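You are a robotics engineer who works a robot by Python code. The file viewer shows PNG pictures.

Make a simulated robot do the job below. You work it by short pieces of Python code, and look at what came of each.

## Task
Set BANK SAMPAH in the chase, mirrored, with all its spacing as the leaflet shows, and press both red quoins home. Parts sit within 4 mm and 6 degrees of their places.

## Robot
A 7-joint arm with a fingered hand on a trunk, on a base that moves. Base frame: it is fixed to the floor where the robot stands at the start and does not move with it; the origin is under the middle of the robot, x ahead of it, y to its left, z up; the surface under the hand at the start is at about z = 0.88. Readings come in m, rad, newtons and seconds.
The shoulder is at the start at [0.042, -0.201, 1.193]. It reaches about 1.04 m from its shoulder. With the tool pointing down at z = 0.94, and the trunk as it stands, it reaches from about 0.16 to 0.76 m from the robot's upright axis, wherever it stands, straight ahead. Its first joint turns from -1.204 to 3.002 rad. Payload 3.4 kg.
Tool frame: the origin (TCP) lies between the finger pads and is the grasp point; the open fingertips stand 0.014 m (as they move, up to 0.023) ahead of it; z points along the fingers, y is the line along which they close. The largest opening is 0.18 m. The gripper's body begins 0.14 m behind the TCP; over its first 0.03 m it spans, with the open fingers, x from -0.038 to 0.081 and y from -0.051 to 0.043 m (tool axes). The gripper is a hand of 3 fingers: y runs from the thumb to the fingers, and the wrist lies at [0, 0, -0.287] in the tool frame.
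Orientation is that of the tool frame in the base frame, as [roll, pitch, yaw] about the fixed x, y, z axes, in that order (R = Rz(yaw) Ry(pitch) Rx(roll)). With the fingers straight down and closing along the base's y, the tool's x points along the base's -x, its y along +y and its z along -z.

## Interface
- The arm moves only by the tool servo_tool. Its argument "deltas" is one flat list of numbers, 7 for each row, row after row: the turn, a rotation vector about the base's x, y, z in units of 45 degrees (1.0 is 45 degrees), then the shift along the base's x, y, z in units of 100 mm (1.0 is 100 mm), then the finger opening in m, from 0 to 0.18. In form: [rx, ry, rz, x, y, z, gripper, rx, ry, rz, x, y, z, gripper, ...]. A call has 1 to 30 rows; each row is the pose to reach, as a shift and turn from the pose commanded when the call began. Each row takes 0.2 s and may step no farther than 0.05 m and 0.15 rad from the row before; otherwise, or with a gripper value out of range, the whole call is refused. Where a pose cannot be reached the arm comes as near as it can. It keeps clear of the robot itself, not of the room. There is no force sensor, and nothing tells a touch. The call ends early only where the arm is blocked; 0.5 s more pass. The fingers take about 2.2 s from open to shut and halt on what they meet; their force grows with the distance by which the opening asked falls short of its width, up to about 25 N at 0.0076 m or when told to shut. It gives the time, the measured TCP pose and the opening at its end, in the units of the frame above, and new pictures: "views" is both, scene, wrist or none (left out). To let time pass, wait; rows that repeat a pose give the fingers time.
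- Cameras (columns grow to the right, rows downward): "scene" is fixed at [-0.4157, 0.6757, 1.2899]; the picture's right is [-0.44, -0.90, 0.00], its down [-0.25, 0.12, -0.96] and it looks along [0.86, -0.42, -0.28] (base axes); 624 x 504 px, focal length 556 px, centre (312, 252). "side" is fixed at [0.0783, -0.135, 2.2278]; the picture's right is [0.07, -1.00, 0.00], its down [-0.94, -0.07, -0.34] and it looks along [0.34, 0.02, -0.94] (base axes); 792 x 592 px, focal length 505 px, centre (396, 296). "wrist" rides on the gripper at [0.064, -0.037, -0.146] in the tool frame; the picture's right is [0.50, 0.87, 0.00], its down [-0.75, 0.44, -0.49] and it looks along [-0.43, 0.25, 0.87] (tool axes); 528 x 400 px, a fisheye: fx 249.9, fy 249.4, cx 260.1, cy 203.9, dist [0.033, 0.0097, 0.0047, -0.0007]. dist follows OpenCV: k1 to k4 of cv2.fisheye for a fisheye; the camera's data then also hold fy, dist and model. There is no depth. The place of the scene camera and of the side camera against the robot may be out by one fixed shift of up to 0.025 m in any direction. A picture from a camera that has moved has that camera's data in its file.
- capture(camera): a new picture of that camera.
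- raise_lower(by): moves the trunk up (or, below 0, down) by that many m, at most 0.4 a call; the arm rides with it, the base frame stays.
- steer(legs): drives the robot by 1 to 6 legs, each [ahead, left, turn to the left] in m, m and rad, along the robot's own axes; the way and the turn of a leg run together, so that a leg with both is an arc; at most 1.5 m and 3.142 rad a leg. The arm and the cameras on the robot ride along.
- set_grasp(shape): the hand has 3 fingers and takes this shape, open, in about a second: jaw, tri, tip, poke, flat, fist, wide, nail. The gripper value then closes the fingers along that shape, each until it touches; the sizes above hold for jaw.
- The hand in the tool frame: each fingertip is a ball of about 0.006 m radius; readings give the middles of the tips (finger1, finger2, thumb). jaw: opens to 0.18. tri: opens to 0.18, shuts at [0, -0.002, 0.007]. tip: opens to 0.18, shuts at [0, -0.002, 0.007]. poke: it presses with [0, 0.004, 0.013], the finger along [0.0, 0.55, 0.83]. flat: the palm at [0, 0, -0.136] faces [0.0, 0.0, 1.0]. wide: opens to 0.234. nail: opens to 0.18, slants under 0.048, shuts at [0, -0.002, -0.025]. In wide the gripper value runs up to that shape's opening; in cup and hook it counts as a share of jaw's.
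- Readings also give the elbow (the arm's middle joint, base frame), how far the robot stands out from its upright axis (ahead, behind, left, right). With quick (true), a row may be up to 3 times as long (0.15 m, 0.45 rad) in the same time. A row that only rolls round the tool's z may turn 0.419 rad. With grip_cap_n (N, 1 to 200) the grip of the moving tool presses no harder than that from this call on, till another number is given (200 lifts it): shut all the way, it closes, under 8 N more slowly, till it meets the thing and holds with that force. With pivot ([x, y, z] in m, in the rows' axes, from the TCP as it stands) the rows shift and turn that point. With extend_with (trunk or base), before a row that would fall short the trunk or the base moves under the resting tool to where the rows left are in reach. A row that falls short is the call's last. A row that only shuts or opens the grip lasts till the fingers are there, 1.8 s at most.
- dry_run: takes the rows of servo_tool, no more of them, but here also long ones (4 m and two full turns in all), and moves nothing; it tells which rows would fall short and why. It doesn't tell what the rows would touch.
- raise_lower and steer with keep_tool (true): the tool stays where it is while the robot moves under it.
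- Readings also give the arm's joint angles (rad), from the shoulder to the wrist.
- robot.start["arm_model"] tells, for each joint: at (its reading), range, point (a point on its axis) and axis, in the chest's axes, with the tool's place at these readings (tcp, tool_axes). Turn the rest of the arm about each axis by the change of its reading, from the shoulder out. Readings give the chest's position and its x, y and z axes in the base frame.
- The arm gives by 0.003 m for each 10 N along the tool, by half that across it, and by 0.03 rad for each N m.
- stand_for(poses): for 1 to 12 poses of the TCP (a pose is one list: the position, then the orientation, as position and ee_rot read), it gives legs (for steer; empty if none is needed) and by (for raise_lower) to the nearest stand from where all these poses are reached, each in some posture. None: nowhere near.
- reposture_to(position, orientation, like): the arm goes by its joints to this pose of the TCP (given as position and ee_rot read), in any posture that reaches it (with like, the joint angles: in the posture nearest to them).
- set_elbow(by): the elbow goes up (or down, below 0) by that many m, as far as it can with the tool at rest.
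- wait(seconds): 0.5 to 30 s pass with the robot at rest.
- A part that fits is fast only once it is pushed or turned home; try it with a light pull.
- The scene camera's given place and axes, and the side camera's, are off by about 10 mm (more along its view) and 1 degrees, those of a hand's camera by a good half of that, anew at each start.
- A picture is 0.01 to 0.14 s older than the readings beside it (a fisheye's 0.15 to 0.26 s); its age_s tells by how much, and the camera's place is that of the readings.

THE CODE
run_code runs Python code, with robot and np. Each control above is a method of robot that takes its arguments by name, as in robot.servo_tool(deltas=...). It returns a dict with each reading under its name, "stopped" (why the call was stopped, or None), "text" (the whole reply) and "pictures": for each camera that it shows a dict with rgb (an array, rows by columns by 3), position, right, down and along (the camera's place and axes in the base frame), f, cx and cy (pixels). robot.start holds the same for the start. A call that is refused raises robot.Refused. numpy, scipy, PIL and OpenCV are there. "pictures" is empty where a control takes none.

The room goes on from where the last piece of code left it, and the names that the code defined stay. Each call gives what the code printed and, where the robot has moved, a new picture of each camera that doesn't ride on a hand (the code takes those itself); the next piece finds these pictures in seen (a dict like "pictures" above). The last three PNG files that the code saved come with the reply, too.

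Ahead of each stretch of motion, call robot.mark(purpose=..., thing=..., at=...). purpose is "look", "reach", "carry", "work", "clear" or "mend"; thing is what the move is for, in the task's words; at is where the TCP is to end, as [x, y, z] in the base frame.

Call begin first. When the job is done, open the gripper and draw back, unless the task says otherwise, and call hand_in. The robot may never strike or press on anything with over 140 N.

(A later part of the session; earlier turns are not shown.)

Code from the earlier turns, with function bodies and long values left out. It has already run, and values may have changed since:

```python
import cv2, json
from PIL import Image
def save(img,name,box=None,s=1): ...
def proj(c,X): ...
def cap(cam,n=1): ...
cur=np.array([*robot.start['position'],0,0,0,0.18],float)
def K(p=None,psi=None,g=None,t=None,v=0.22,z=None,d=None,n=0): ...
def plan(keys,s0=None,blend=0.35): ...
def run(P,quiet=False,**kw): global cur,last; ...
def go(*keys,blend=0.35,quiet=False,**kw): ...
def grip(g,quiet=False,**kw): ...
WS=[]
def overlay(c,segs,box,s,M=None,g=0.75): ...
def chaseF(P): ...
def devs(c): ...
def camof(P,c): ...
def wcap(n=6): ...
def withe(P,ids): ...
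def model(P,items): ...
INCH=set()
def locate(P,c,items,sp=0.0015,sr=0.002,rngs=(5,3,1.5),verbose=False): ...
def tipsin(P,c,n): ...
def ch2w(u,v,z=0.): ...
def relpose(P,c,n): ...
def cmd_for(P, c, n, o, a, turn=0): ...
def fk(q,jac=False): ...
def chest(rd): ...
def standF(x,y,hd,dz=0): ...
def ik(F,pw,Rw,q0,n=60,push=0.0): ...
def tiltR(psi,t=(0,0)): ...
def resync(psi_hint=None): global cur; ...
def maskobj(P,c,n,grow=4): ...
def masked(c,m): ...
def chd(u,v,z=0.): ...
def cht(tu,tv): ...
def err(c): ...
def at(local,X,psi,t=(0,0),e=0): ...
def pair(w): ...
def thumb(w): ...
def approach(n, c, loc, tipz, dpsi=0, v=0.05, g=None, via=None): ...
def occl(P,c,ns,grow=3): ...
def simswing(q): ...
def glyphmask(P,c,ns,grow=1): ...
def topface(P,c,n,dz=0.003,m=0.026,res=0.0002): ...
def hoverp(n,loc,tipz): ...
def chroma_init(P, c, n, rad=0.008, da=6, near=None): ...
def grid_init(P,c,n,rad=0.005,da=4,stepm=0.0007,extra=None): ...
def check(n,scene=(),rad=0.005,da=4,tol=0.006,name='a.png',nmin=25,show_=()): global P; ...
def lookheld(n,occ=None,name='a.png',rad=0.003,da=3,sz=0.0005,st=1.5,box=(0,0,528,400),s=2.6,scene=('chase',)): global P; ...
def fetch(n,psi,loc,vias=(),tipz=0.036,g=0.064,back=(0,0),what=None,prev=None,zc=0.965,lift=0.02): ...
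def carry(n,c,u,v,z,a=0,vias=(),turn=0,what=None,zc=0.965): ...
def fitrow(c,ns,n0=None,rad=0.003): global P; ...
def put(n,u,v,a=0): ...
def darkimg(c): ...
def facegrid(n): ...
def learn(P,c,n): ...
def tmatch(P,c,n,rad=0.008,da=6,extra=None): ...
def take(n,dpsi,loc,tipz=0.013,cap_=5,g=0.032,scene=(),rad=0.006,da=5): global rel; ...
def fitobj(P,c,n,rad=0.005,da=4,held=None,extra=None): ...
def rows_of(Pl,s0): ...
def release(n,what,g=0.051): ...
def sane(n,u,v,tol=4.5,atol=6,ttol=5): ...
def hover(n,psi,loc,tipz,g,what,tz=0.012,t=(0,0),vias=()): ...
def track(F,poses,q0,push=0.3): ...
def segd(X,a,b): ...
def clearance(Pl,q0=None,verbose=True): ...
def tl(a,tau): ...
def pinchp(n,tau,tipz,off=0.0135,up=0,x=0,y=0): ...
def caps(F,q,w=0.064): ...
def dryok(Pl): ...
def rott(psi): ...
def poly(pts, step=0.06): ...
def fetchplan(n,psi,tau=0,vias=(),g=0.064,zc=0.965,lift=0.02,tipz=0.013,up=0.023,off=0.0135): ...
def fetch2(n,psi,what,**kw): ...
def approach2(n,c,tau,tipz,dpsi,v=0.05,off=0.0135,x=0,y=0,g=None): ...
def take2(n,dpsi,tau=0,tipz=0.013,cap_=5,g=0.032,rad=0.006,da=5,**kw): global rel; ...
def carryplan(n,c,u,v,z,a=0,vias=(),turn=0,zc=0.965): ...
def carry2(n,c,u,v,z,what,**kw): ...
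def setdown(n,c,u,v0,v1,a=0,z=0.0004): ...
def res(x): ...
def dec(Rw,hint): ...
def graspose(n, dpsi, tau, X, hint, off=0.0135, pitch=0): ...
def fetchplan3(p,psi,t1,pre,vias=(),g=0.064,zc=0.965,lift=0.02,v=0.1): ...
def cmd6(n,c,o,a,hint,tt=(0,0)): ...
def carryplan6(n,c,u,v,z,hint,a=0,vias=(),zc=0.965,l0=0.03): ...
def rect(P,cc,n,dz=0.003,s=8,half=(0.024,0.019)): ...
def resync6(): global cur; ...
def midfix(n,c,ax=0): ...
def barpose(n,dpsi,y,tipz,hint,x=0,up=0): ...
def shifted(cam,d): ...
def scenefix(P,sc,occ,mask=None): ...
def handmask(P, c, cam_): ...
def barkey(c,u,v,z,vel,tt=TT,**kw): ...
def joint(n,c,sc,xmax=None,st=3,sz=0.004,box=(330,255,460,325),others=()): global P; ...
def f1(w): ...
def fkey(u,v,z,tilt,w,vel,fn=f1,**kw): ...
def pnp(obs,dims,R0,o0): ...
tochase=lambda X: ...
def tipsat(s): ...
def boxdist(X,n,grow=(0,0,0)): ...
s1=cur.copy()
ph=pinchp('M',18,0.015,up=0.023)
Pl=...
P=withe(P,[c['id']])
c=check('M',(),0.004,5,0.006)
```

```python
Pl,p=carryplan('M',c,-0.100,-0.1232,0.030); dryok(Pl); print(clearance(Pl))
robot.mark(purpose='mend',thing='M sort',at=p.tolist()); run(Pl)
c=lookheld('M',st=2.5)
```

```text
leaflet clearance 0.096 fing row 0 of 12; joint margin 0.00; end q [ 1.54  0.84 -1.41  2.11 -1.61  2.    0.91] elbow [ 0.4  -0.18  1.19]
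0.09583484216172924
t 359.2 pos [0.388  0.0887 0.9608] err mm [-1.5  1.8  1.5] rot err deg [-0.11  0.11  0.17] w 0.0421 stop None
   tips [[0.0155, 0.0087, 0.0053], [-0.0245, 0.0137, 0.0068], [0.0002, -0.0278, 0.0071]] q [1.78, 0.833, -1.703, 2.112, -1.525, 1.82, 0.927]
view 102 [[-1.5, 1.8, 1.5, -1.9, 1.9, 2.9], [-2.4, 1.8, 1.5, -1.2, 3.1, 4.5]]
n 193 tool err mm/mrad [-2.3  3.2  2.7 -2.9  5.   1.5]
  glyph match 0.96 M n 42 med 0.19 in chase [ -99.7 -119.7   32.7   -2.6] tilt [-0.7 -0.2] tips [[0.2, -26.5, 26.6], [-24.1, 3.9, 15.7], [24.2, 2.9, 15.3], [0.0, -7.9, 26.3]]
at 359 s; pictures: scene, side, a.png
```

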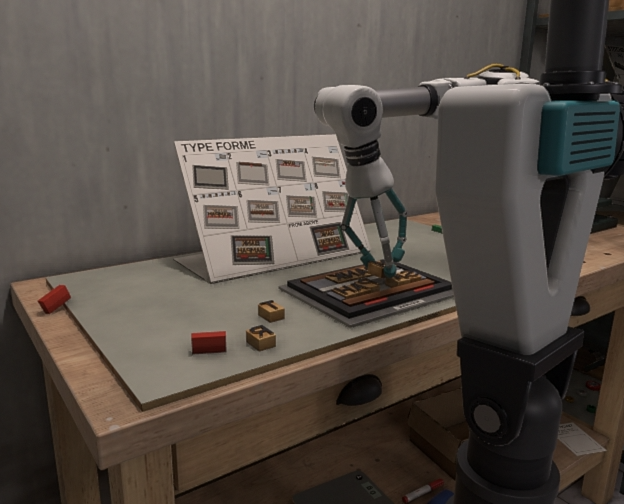

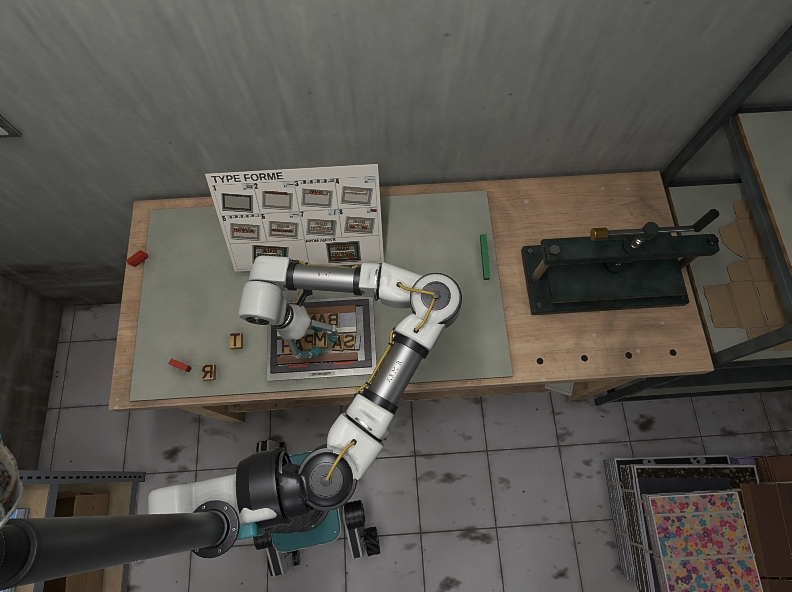

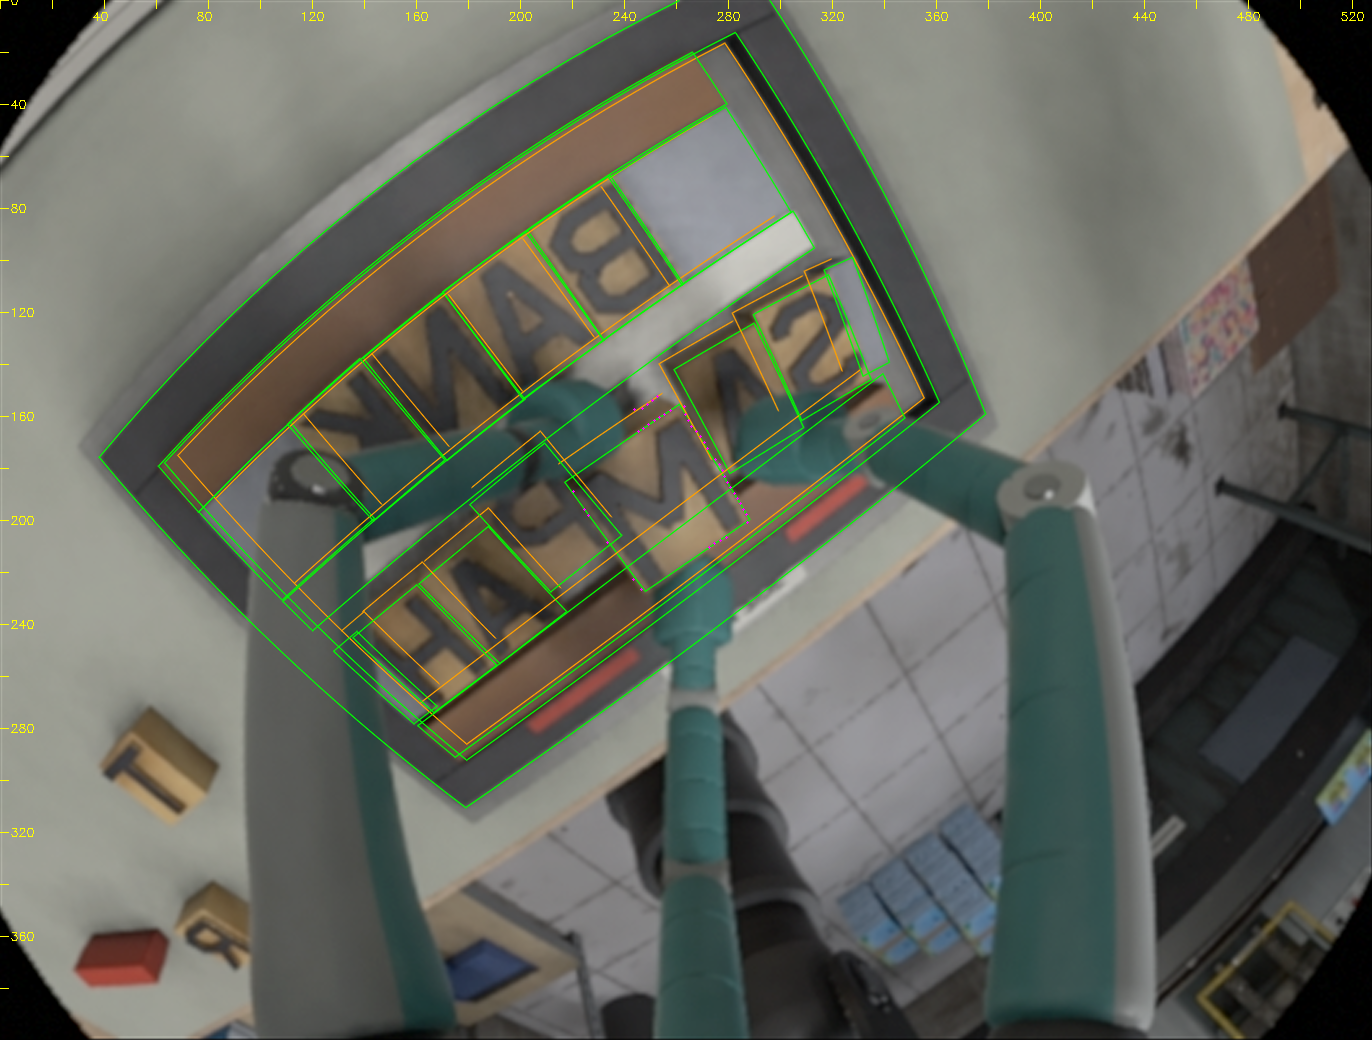

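```python
p,psi=cmd_for(P,c,'M',ch2w(-0.100,-0.1240,0.0205),P['ca']-2.6)
robot.mark(purpose='mend',thing='M sort',at=(p-[0,0,0.014]).tolist())
go(K(p+[0,0,0.005],v=0.03),K(p,v=0.03),blend=0.2)
c=lookheld('M',st=2.5,box=(120,60,420,310),s=3.6)
```

```text
t 360.6 pos [0.3898 0.0839 0.9477] err mm [0.  1.3 0.6] rot err deg [-0.11  0.11  0.17] w 0.0421 stop None
   tips [[0.0155, 0.0087, 0.0053], [-0.0245, 0.0137, 0.0068], [0.0002, -0.0278, 0.0071]] q [1.759, 0.848, -1.716, 2.115, -1.557, 1.805, 0.916]
view 103 [[0.0, 1.3, 0.6, -1.9, 1.9, 2.9], [-2.3, 0.5, 1.2, -2.6, 6.6, 1.2]]
n 189 tool err mm/mrad [-0.   2.1  1.4 -3.4  6.2  0.8]
  glyph match 0.97 M n 33 med 0.16 in chase [ -97.9 -125.4   19.2   -2.3] tilt [-0.9 -0.1] tips [[-0.0, -26.6, 26.5], [-24.1, 4.0, 15.7], [24.2, 2.7, 15.3], [-0.0, -8.0, 26.3]]
at 361 s; pictures: scene, side, a.png
```

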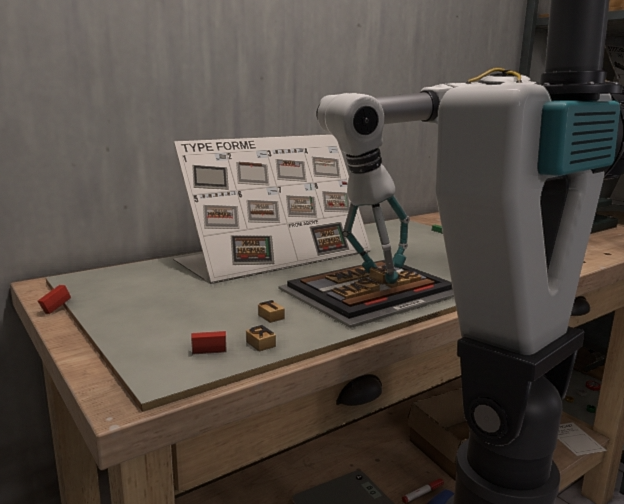

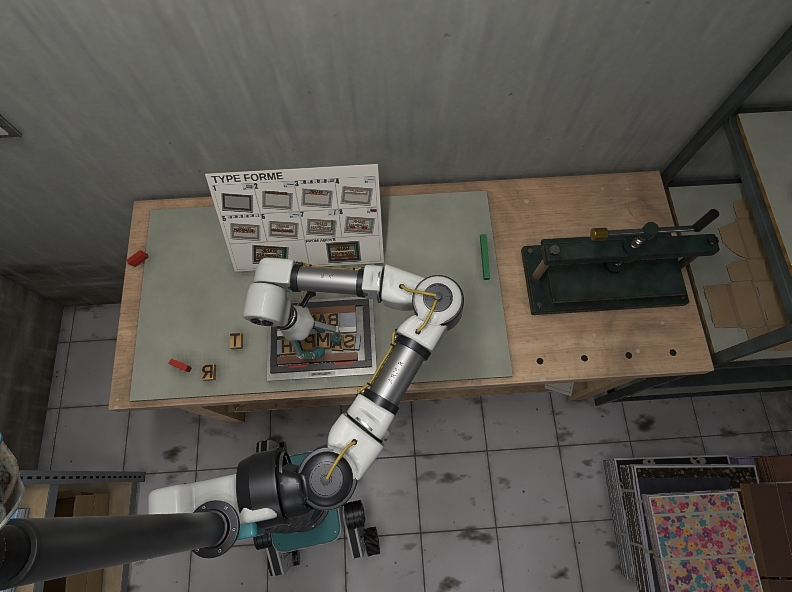

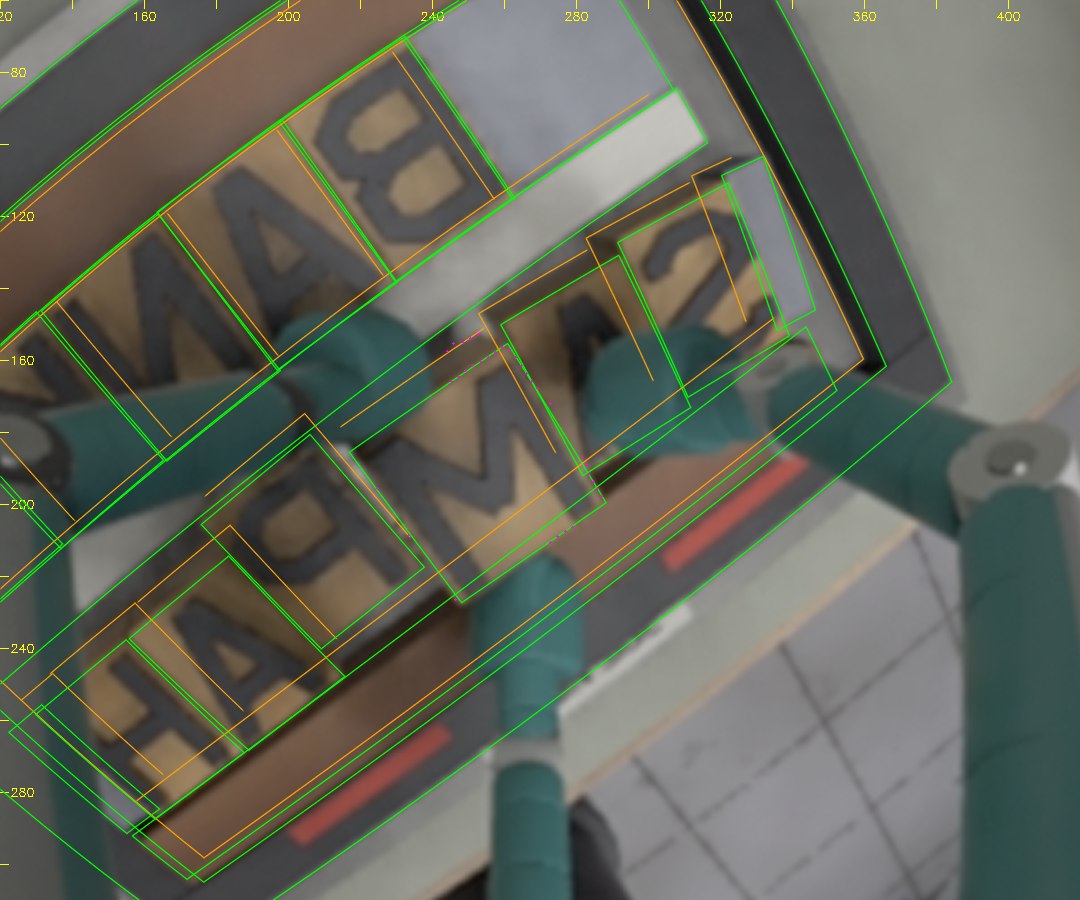

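```python
d=chd(-0.0005,0.0011,0)
go(K(d=d+[0,0,-0.003],v=0.02),K(d=(0,0,-0.0098),v=0.03),blend=0.2)
c=lookheld('M',st=2.5,box=(120,60,420,310),s=3.6); print(tipsin(P,c,'chase').tolist())
```

```text
t 361.7 pos [0.3907 0.0857 0.9334] err mm [ 1.6  2.1 -0.9] rot err deg [-0.11  0.11  0.17] w 0.0421 stop None
   tips [[0.0155, 0.0087, 0.0053], [-0.0245, 0.0137, 0.0068], [0.0002, -0.0278, 0.0071]] q [1.737, 0.843, -1.724, 2.115, -1.581, 1.787, 0.923]
view 104 [[1.6, 2.1, -0.9, -1.9, 1.9, 2.9], [-2.2, 0.8, -0.4, 0.6, 3.4, 4.1]]
n 182 tool err mm/mrad [-0.4  1.9  1.6 -2.1  4.3  1.6]
  glyph match 0.98 M n 41 med 0.32 in chase [ -98.8 -124.4    6.6   -2.8] tilt [-0.1 -0. ] tips [[0.2, -26.2, 26.9], [-24.1, 4.0, 15.6], [24.2, 3.2, 15.3], [0.0, -7.6, 26.4]]
[[-99.9, -150.5, 936.4], [-122.7, -119.2, 925.1], [-74.5, -122.4, 924.9], [-99.1, -132.0, 936.0]]
at 362 s; pictures: scene, side, a.png
```

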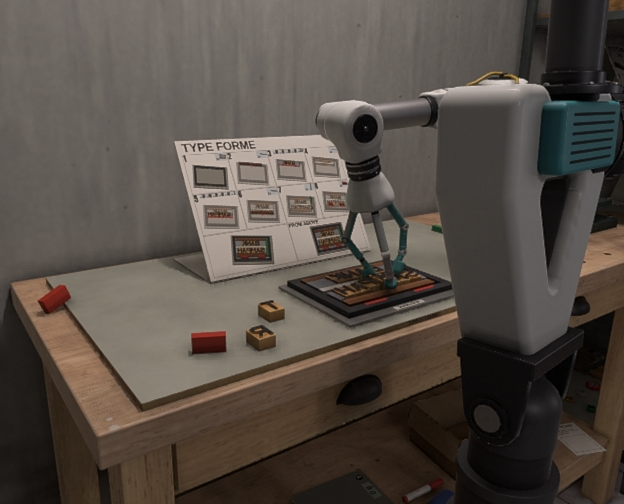

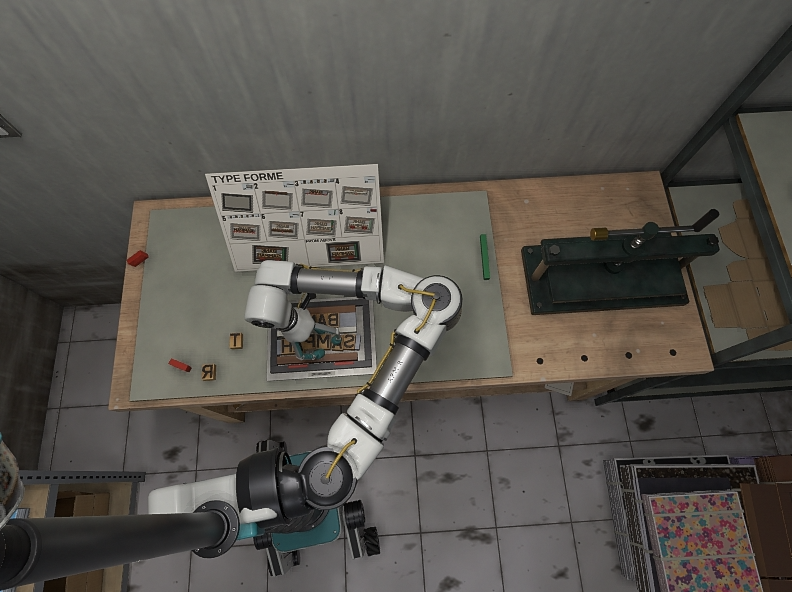

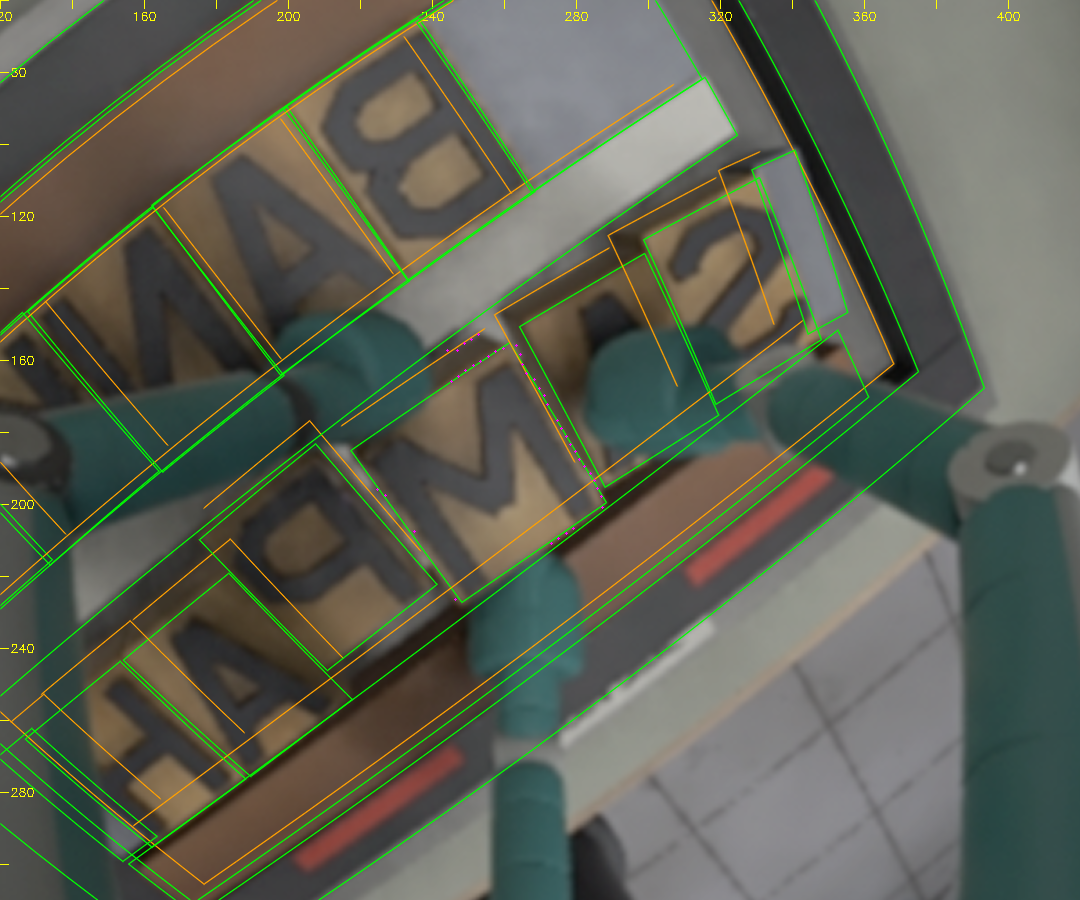

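```python
e=np.array([0,0.001,0.001]); psi=38.
kk=fkey(-103,-226,32,-18,0.075,0.15)
s1=cur.copy(); s1[6]=0.051
mid=np.r_[(cur[:2]*0.55+kk['p'][:2]*0.45),0.964]
ks=[K(d=(0,0,0.02),v=0.08),K(mid,cur[3]*0.6+psi*0.4,t=cur[4:6]*0.55+kk['t']*0.45,g=0.062),kk]
Pl=plan(ks,s0=s1)
Rc,oc=chaseF(P)
for s in Pl: print(np.round(s,3),np.round(((tipsat(s)-oc)@Rc-[0,0,P['zf']])*1e3,0).tolist())
dryok(Pl); clearance(Pl)
release('M','M sort')
robot.mark(purpose='mend',thing='row 2 (close it up to the left)',at=kk['p'].tolist()); run(Pl)
c=wcap(); P=withe(P,[c['id']]); P=locate(P,occl(P,c,list(INCH),4),['chase'])
save(overlay(camof(P,c),model(P,['chase']+list(INCH))[0],(0,0,528,400),2.6),'a.png'); print(tipsin(P,c,'chase').tolist())
```

```text
[  0.389   0.084   0.939 124.736 -17.932  -1.563   0.051] [[-101.0, -166.0, 39.0], [-126.0, -120.0, 24.0], [-71.0, -123.0, 24.0]]
[  0.39    0.082   0.949 123.595 -17.63   -1.804   0.051] [[-101.0, -168.0, 49.0], [-125.0, -121.0, 34.0], [-70.0, -124.0, 35.0]]
[  0.393   0.077   0.956 118.801 -16.364  -2.816   0.053] [[-101.0, -174.0, 55.0], [-121.0, -124.0, 40.0], [-66.0, -132.0, 43.0]]
[  0.397   0.069   0.958 111.639 -14.473  -4.328   0.055] [[-102.0, -183.0, 56.0], [-116.0, -128.0, 41.0], [-60.0, -144.0, 47.0]]
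[  0.402   0.061   0.96  104.439 -12.572  -5.847   0.057] [[-103.0, -191.0, 56.0], [-110.0, -133.0, 42.0], [-55.0, -156.0, 51.0]]
[  0.406   0.052   0.962  97.239 -10.67   -7.367   0.06 ] [[-104.0, -199.0, 56.0], [-103.0, -138.0, 44.0], [-50.0, -168.0, 56.0]]
[ 0.41   0.045  0.963 90.008 -8.846 -8.824  0.062] [[-105.0, -206.0, 55.0], [-96.0, -143.0, 45.0], [-46.0, -181.0, 59.0]]
[  0.414   0.038   0.963  82.711  -7.192 -10.146   0.064] [[-106.0, -211.0, 52.0], [-89.0, -148.0, 46.0], [-43.0, -193.0, 60.0]]
[  0.418   0.031   0.961  75.384  -5.615 -11.406   0.066] [[-107.0, -215.0, 48.0], [-81.0, -153.0, 46.0], [-41.0, -205.0, 60.0]]
[  0.421   0.024   0.96   68.057  -4.039 -12.666   0.067] [[-107.0, -218.0, 45.0], [-73.0, -158.0, 46.0], [-40.0, -217.0, 59.0]]
[  0.425   0.017   0.959  60.729  -2.462 -13.927   0.069] [[-107.0, -221.0, 41.0], [-66.0, -165.0, 47.0], [-39.0, -229.0, 58.0]]
[  0.429   0.011   0.957  53.402  -0.885 -15.187   0.071] [[-107.0, -224.0, 37.0], [-58.0, -172.0, 48.0], [-39.0, -241.0, 56.0]]
[  0.432   0.004   0.956  46.075   0.692 -16.447   0.073] [[-105.0, -225.0, 34.0], [-50.0, -180.0, 49.0], [-40.0, -252.0, 54.0]]
[  0.435  -0.002   0.955  40.153   1.966 -17.465   0.074] [[-104.0, -227.0, 32.0], [-43.0, -186.0, 51.0], [-41.0, -261.0, 52.0]]
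[  0.436  -0.004   0.954  38.      2.429 -17.835   0.075] [[-103.0, -227.0, 31.0], [-41.0, -189.0, 51.0], [-41.0, -264.0, 51.0]]
leaflet clearance 0.167 fing row 14 of 15; joint margin 0.17; end q [ 1.76  1.51 -1.63  2.34 -1.77  1.44  2.02] elbow [ 0.22 -0.35  1.22]
t 366.3 pos [ 0.4361 -0.0049  0.9542] err mm [-0.2 -1.2 -0.2] rot err deg [-0.16  0.33  0.33] w 0.0747 stop None
   tips [[0.038, 0.0211, 0.0068], [-0.0386, 0.0229, 0.0064], [0.0006, -0.0438, 0.0072]] q [1.696, 1.489, -1.557, 2.342, -1.768, 1.464, 2.035]
view 105 [[-0.2, -1.2, -0.2, -2.7, 5.8, 5.7], [-0.5, -0.4, 0.6, -2.4, 4.9, 1.8]]
n 153 tool err mm/mrad [ -0.7   0.6  -0.5 -12.5   3.   16.7]
[[-104.0, -227.9, 934.2], [-42.6, -186.5, 953.9], [-41.3, -263.8, 954.0], [-64.7, -226.1, 953.9]]
at 366 s; pictures: scene, side, a.png
```

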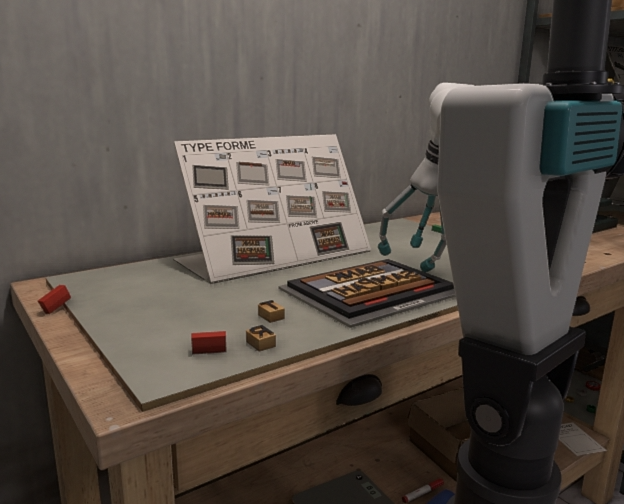

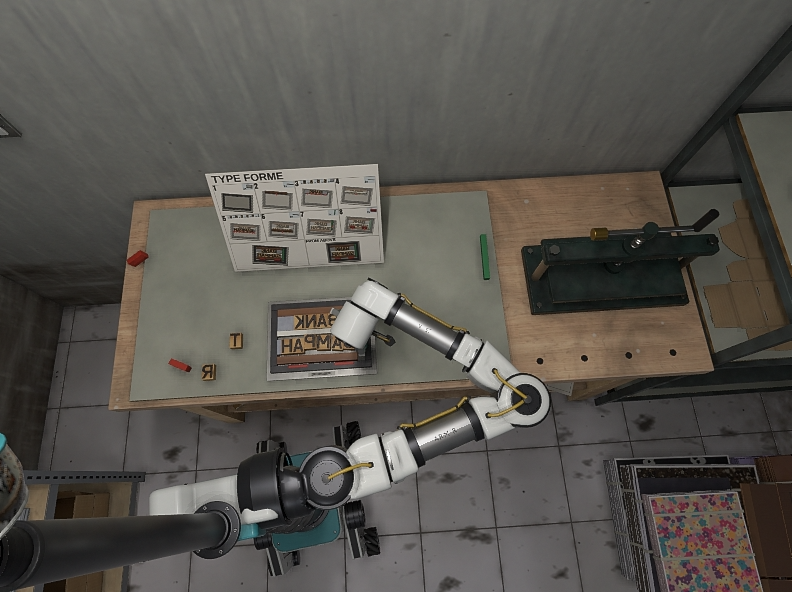

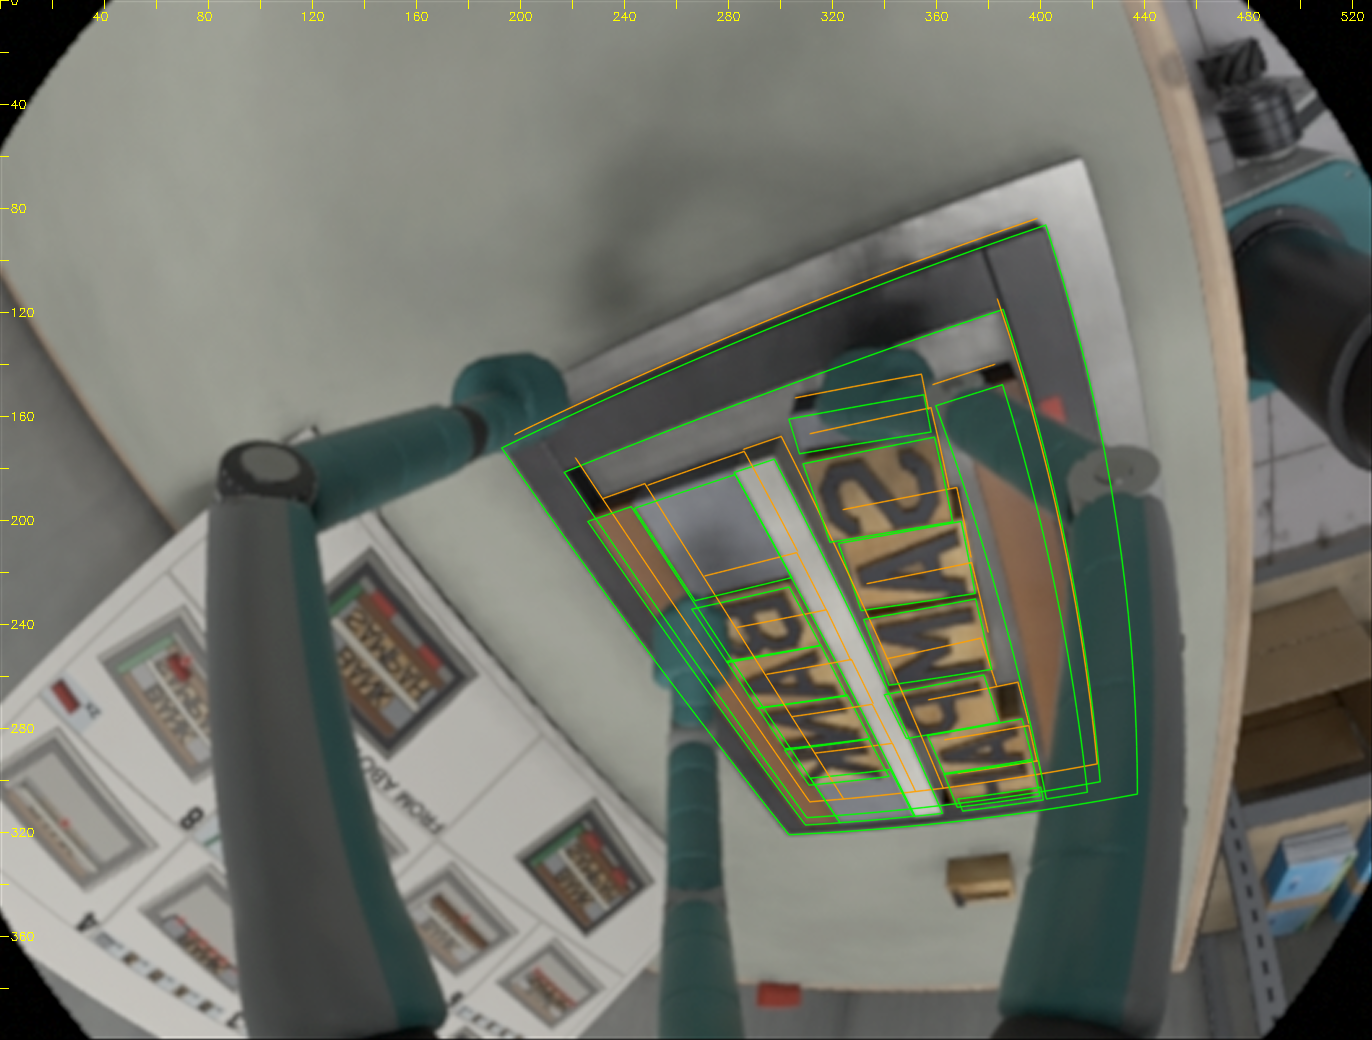

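```python
sc=cap('scene',4)
def rect(c,u0,u1,v0,v1,z,s=4,g=0.75):
    # top view of the plane at height z over the chase floor; far side up
    U,V=np.meshgrid(np.arange(u0,u1,-1/s),np.arange(v0,v1,-1/s),indexing='ij')
    Rc,oc=chaseF(P); X=np.stack([U*1e-3,V*1e-3,np.full_like(U,P['zf']+z*1e-3)],-1).reshape(-1,3)@Rc.T+oc
    uv=proj(camof(P,c),X).reshape(*U.shape,2).astype(np.float32)
    im=cv2.remap(np.ascontiguousarray(c['rgb']).astype(np.float32),uv[...,0],uv[...,1],cv2.INTER_CUBIC)
    im=(255*(np.clip(im,0,255)/255)**g).astype(np.uint8).copy()
    for u in range(int(np.floor(u0/10)*10),int(u1),-10):
        y=int((u0-u)*s); cv2.line(im,(0,y),(8,y),(255,255,0),1); cv2.line(im,(im.shape[1]-8,y),(im.shape[1],y),(255,255,0),1); cv2.putText(im,str(-u),(10,y+4),0,0.35,(255,255,0),1)
    for v in range(int(np.floor(v0/10)*10),int(v1),-10):
        x=int((v0-v)*s); cv2.line(im,(x,0),(x,8),(255,255,0),1); cv2.line(im,(x,im.shape[0]-8),(x,im.shape[0]),(255,255,0),1); cv2.putText(im,str(-v),(x-10,20),0,0.35,(255,255,0),1)
    return im
Image.fromarray(np.vstack([rect(c,-55,-178,22,-252,15,5),rect(WS[104],-55,-178,22,-252,15,5)])).save('a.png')
save(overlay(camof(P,c),model(P,['chase','b2','t2'])[0],(280,90,440,260),7),'b.png')
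```

```text
at 366 s; pictures: a.png, b.png
```

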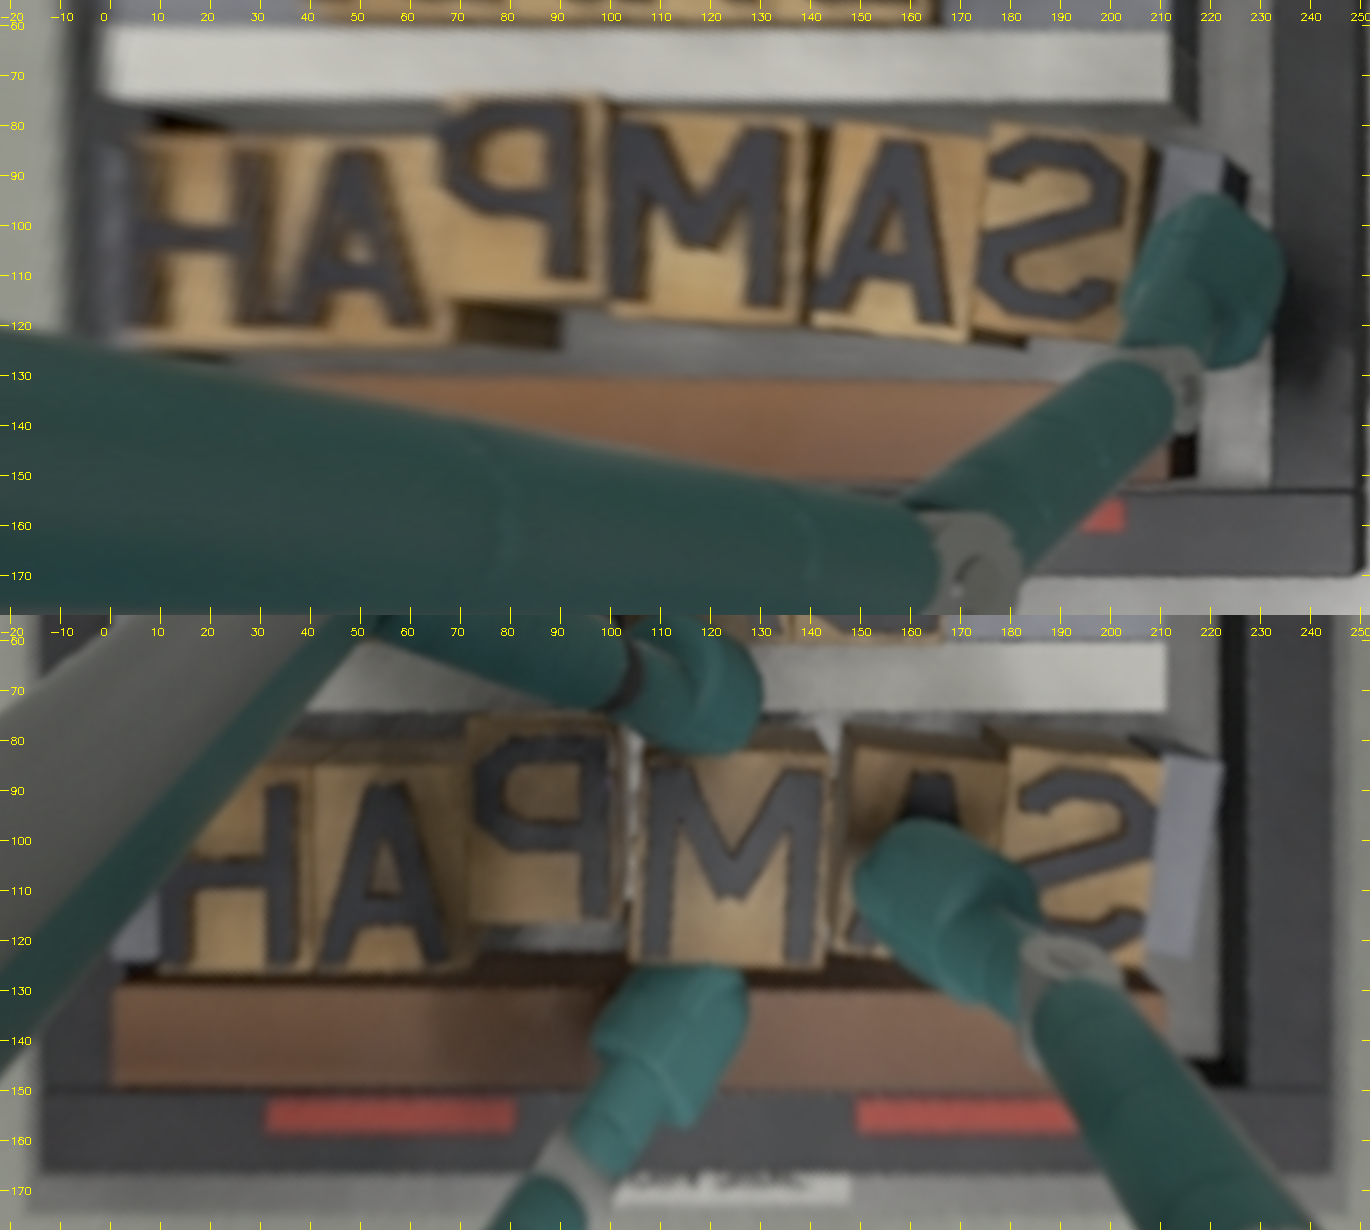

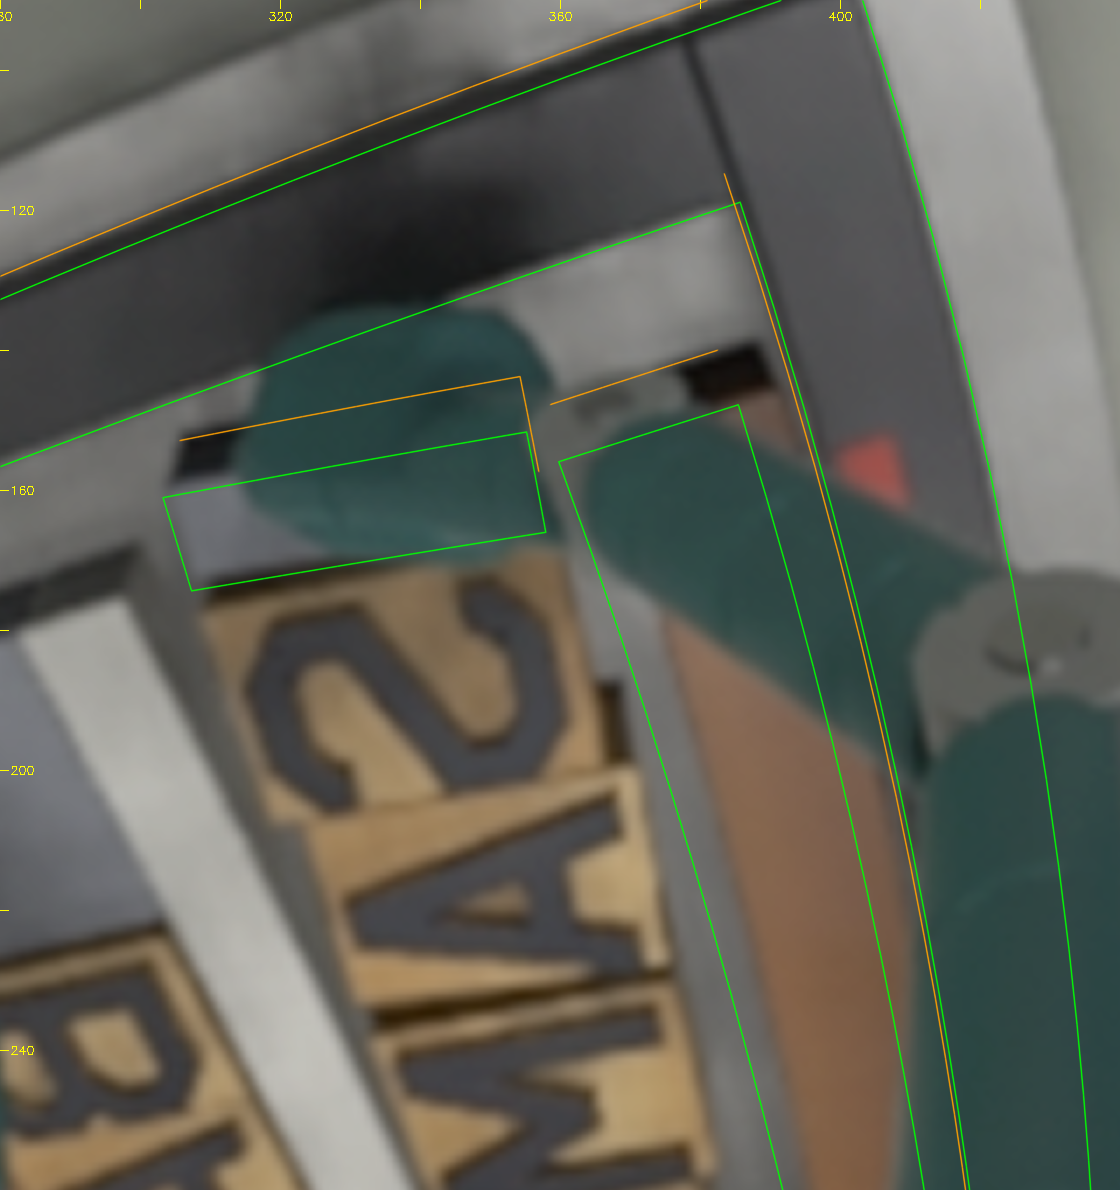

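```python
put('b2',-0.1400,-0.1060,-0.2)
e=np.array([-0.0004,-0.0003,-0.0004])
ks=[fkey(-110,-225.5,20,-18,0.075,0.05),fkey(-110,-225.2,14.3,-18,0.075,0.03),fkey(-107,-222,10.5,-18,0.075,0.015),fkey(-102.5,-215.0,9.5,-18,0.075,0.015)]
robot.mark(purpose='mend',thing='row 2 (close it up to the left)',at=ks[-1]['p'].tolist())
go(*ks,blend=0.2)
c=wcap(); P=withe(P,[c['id']]); P=locate(P,occl(P,c,list(INCH),4),['chase']); print(tipsin(P,c,'chase').tolist())
Image.fromarray(np.vstack([rect(c,-55,-178,22,-252,15,5),rect(c,-55,-178,22,-252,19.3,5)])).save('a.png')
```

```text
t 368.5 pos [0.4345 0.0095 0.9337] err mm [-1.2  0.9  0.4] rot err deg [-0.19  0.38  0.33] w 0.0744 stop None
   tips [[0.0379, 0.0205, 0.0072], [-0.0386, 0.0229, 0.0064], [0.0006, -0.0438, 0.0072]] q [1.653, 1.447, -1.576, 2.353, -1.822, 1.436, 2.094]
view 106 [[-1.2, 0.9, 0.4, -3.4, 6.6, 5.7], [-2.7, -0.7, -1.1, -3.1, 5.0, 3.9]]
n 133 tool err mm/mrad [-1.6 -0.1  1.  -1.8  5.5  4.8]
[[-103.4, -216.1, 914.3], [-42.0, -175.1, 934.8], [-41.7, -252.5, 934.0], [-64.6, -214.5, 934.3]]
at 368 s; pictures: scene, side, a.png
```

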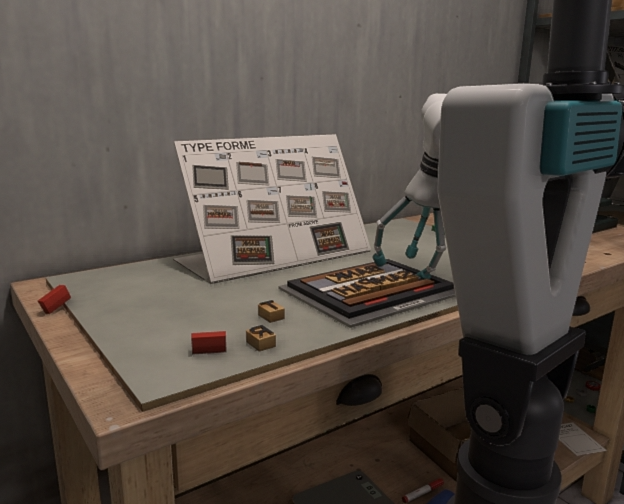

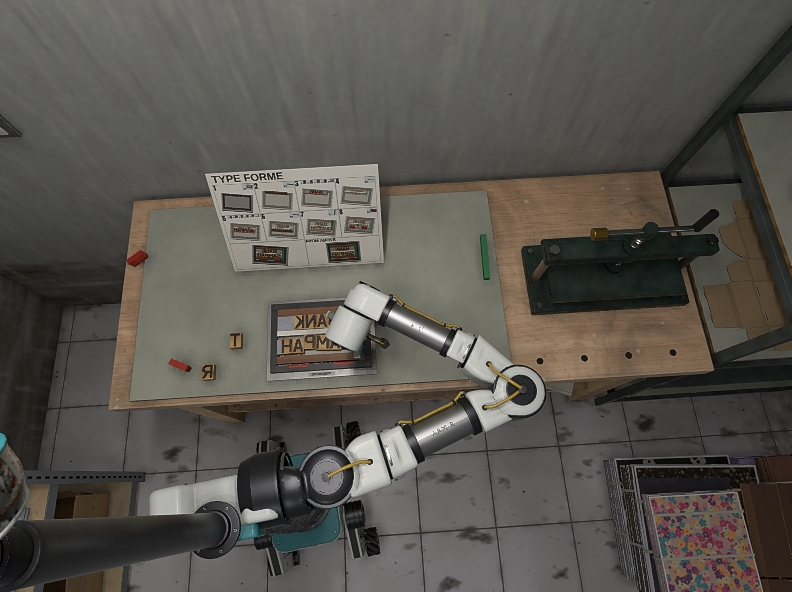

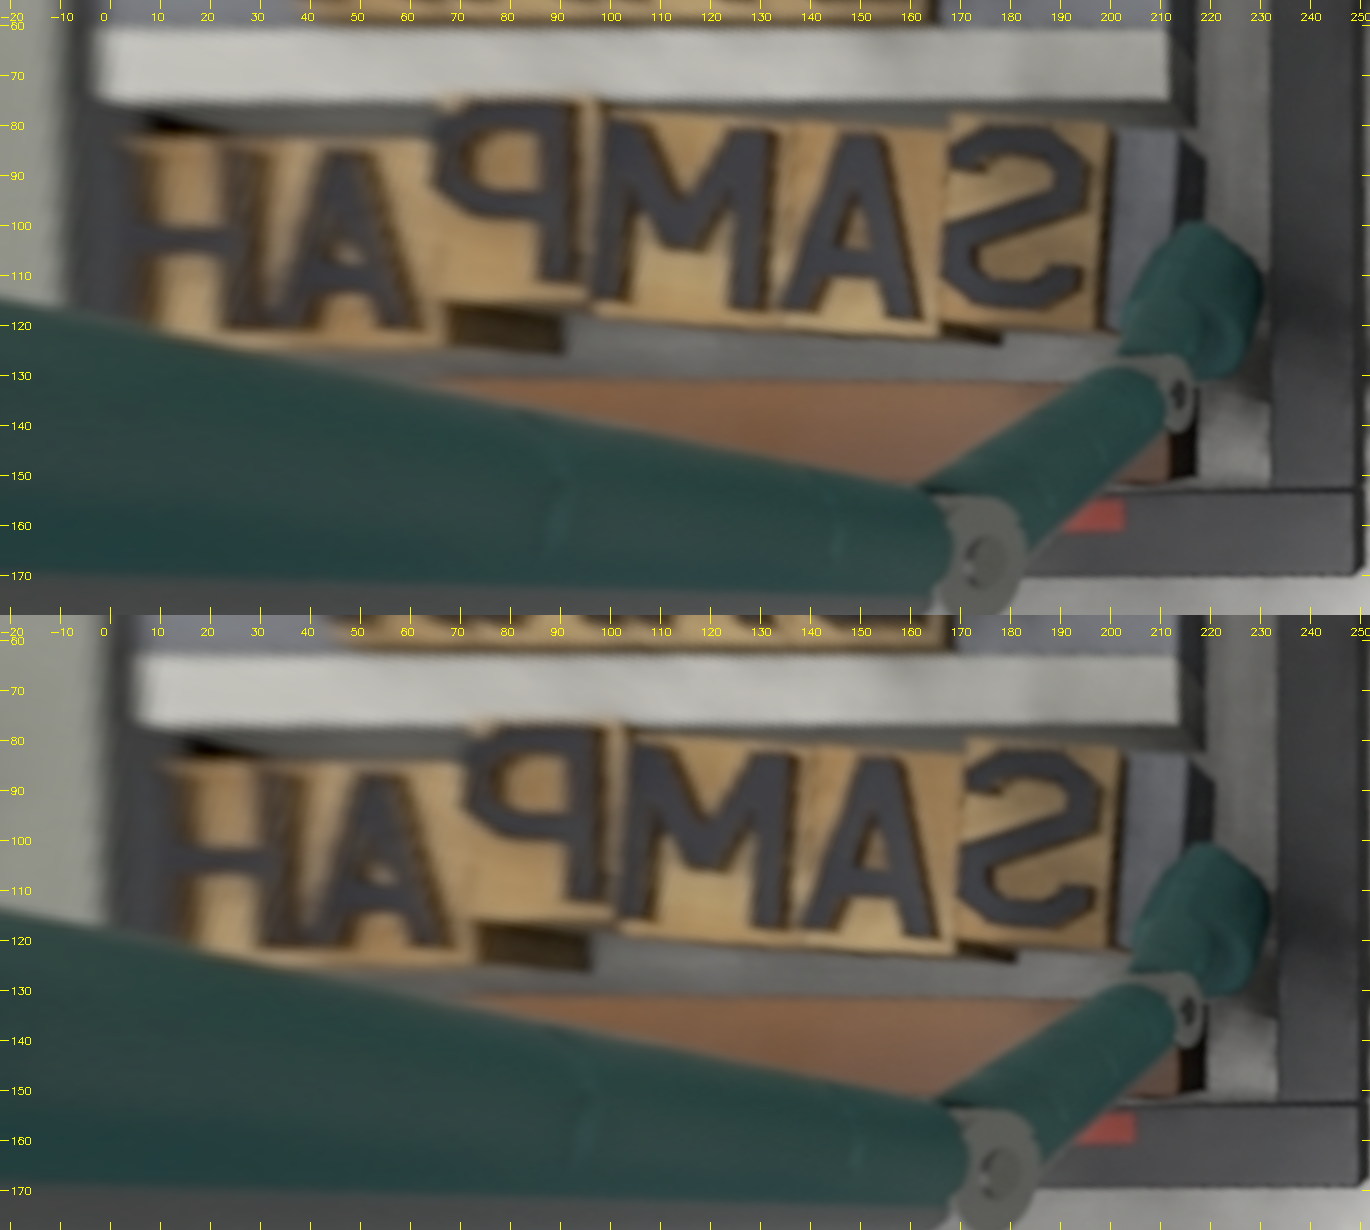

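```python
e=np.array([-0.0004,-0.0003,-0.0004])
k1=[fkey(-101.5,-213.0,9.3,-18,0.075,0.012)]
Pl1=plan(k1,blend=0.15)
e=np.array([-0.0012,0.0003,0.001])
k2=[fkey(-103,-221,11.5,-18,0.075,0.04),fkey(-108,-221,31,-18,0.075,0.1),fkey(-145,-180,33,-18,0.075,0.16),fkey(-160,-112,28,-18,0.075,0.16),fkey(-160,-106,20,-18,0.075,0.05)]
Pl2=plan(k2,s0=Pl1[-1],blend=0.25)
Pl3=plan([fkey(-159,-106,15.5,-18,0.075,0.05),fkey(-139.5,-106,11,-18,0.075,0.05)],s0=Pl2[-1])
Rc,oc=chaseF(P)
for s in Pl2: print(np.round(((tipsat(s)-oc)@Rc-[0,0,P['zf']])*1e3,0).tolist())
dryok(np.vstack([Pl1,Pl2,Pl3])); clearance(np.vstack([Pl1,Pl2,Pl3]))
run(Pl1)
robot.mark(purpose='work',thing='second brown bar (push up against row 2)',at=Pl3[-1][:3].tolist())
run(Pl2)
c=wcap(); P=withe(P,[c['id']]); P=locate(P,occl(P,c,list(INCH),4),['chase']); print(tipsin(P,c,'chase').tolist())
save(overlay(camof(P,c),model(P,['chase','b2'])[0],(0,0,528,400),2.6),'b.png')
Image.fromarray(np.vstack([rect(c,-55,-178,22,-252,15,5),rect(c,-55,-178,22,-252,19.3,5)])).save('a.png')
```

```text
[[-101.0, -216.0, 10.0], [-39.0, -178.0, 30.0], [-39.0, -253.0, 30.0]]
[[-103.0, -221.0, 15.0], [-41.0, -183.0, 35.0], [-41.0, -258.0, 35.0]]
[[-110.0, -217.0, 27.0], [-48.0, -179.0, 47.0], [-48.0, -255.0, 47.0]]
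[[-127.0, -199.0, 31.0], [-65.0, -161.0, 51.0], [-65.0, -236.0, 51.0]]
[[-143.0, -175.0, 31.0], [-81.0, -138.0, 51.0], [-81.0, -213.0, 52.0]]
[[-151.0, -148.0, 30.0], [-89.0, -110.0, 50.0], [-89.0, -185.0, 50.0]]
[[-157.0, -121.0, 27.0], [-95.0, -83.0, 47.0], [-95.0, -158.0, 47.0]]
[[-159.0, -109.0, 22.0], [-97.0, -71.0, 42.0], [-97.0, -146.0, 42.0]]
[[-159.0, -106.0, 19.0], [-97.0, -69.0, 39.0], [-97.0, -144.0, 39.0]]
leaflet clearance 0.159 fing row 1 of 16; joint margin 0.01; end q [ 1.65  1.09 -1.57  2.44 -1.86  1.55  2.53] elbow [ 0.35 -0.25  1.22]
t 369.3 pos [0.4358 0.0107 0.9319] err mm [-0.7 -0.  -1.2] rot err deg [-0.32  0.35  0.47] w 0.0745 stop None
   tips [[0.0385, 0.0193, 0.007], [-0.0386, 0.0229, 0.0064], [0.0006, -0.0438, 0.0072]] q [1.653, 1.438, -1.576, 2.347, -1.824, 1.438, 2.094]
t 371.5 pos [0.3641 0.1099 0.9425] err mm [-0.8  1.7  0.1] rot err deg [-0.21  0.22  0.07] w 0.0752 stop None
   tips [[0.0379, 0.0226, 0.0067], [-0.0386, 0.0229, 0.0064], [0.0006, -0.0438, 0.0072]] q [1.66, 1.058, -1.553, 2.498, -1.831, 1.593, 2.611]
view 107 [[-0.8, 1.7, 0.1, -3.6, 3.8, 1.2], [-1.4, 1.4, 0.0, -4.6, 2.4, 1.0]]
n 186 tool err mm/mrad [-0.6  1.4  3.  -5.2  1.9 -0.7]
[[-160.1, -104.4, 925.5], [-97.4, -65.6, 945.8], [-97.5, -142.9, 945.3], [-120.2, -104.8, 945.4]]
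at 371 s; pictures: scene, side, b.png, a.png
```

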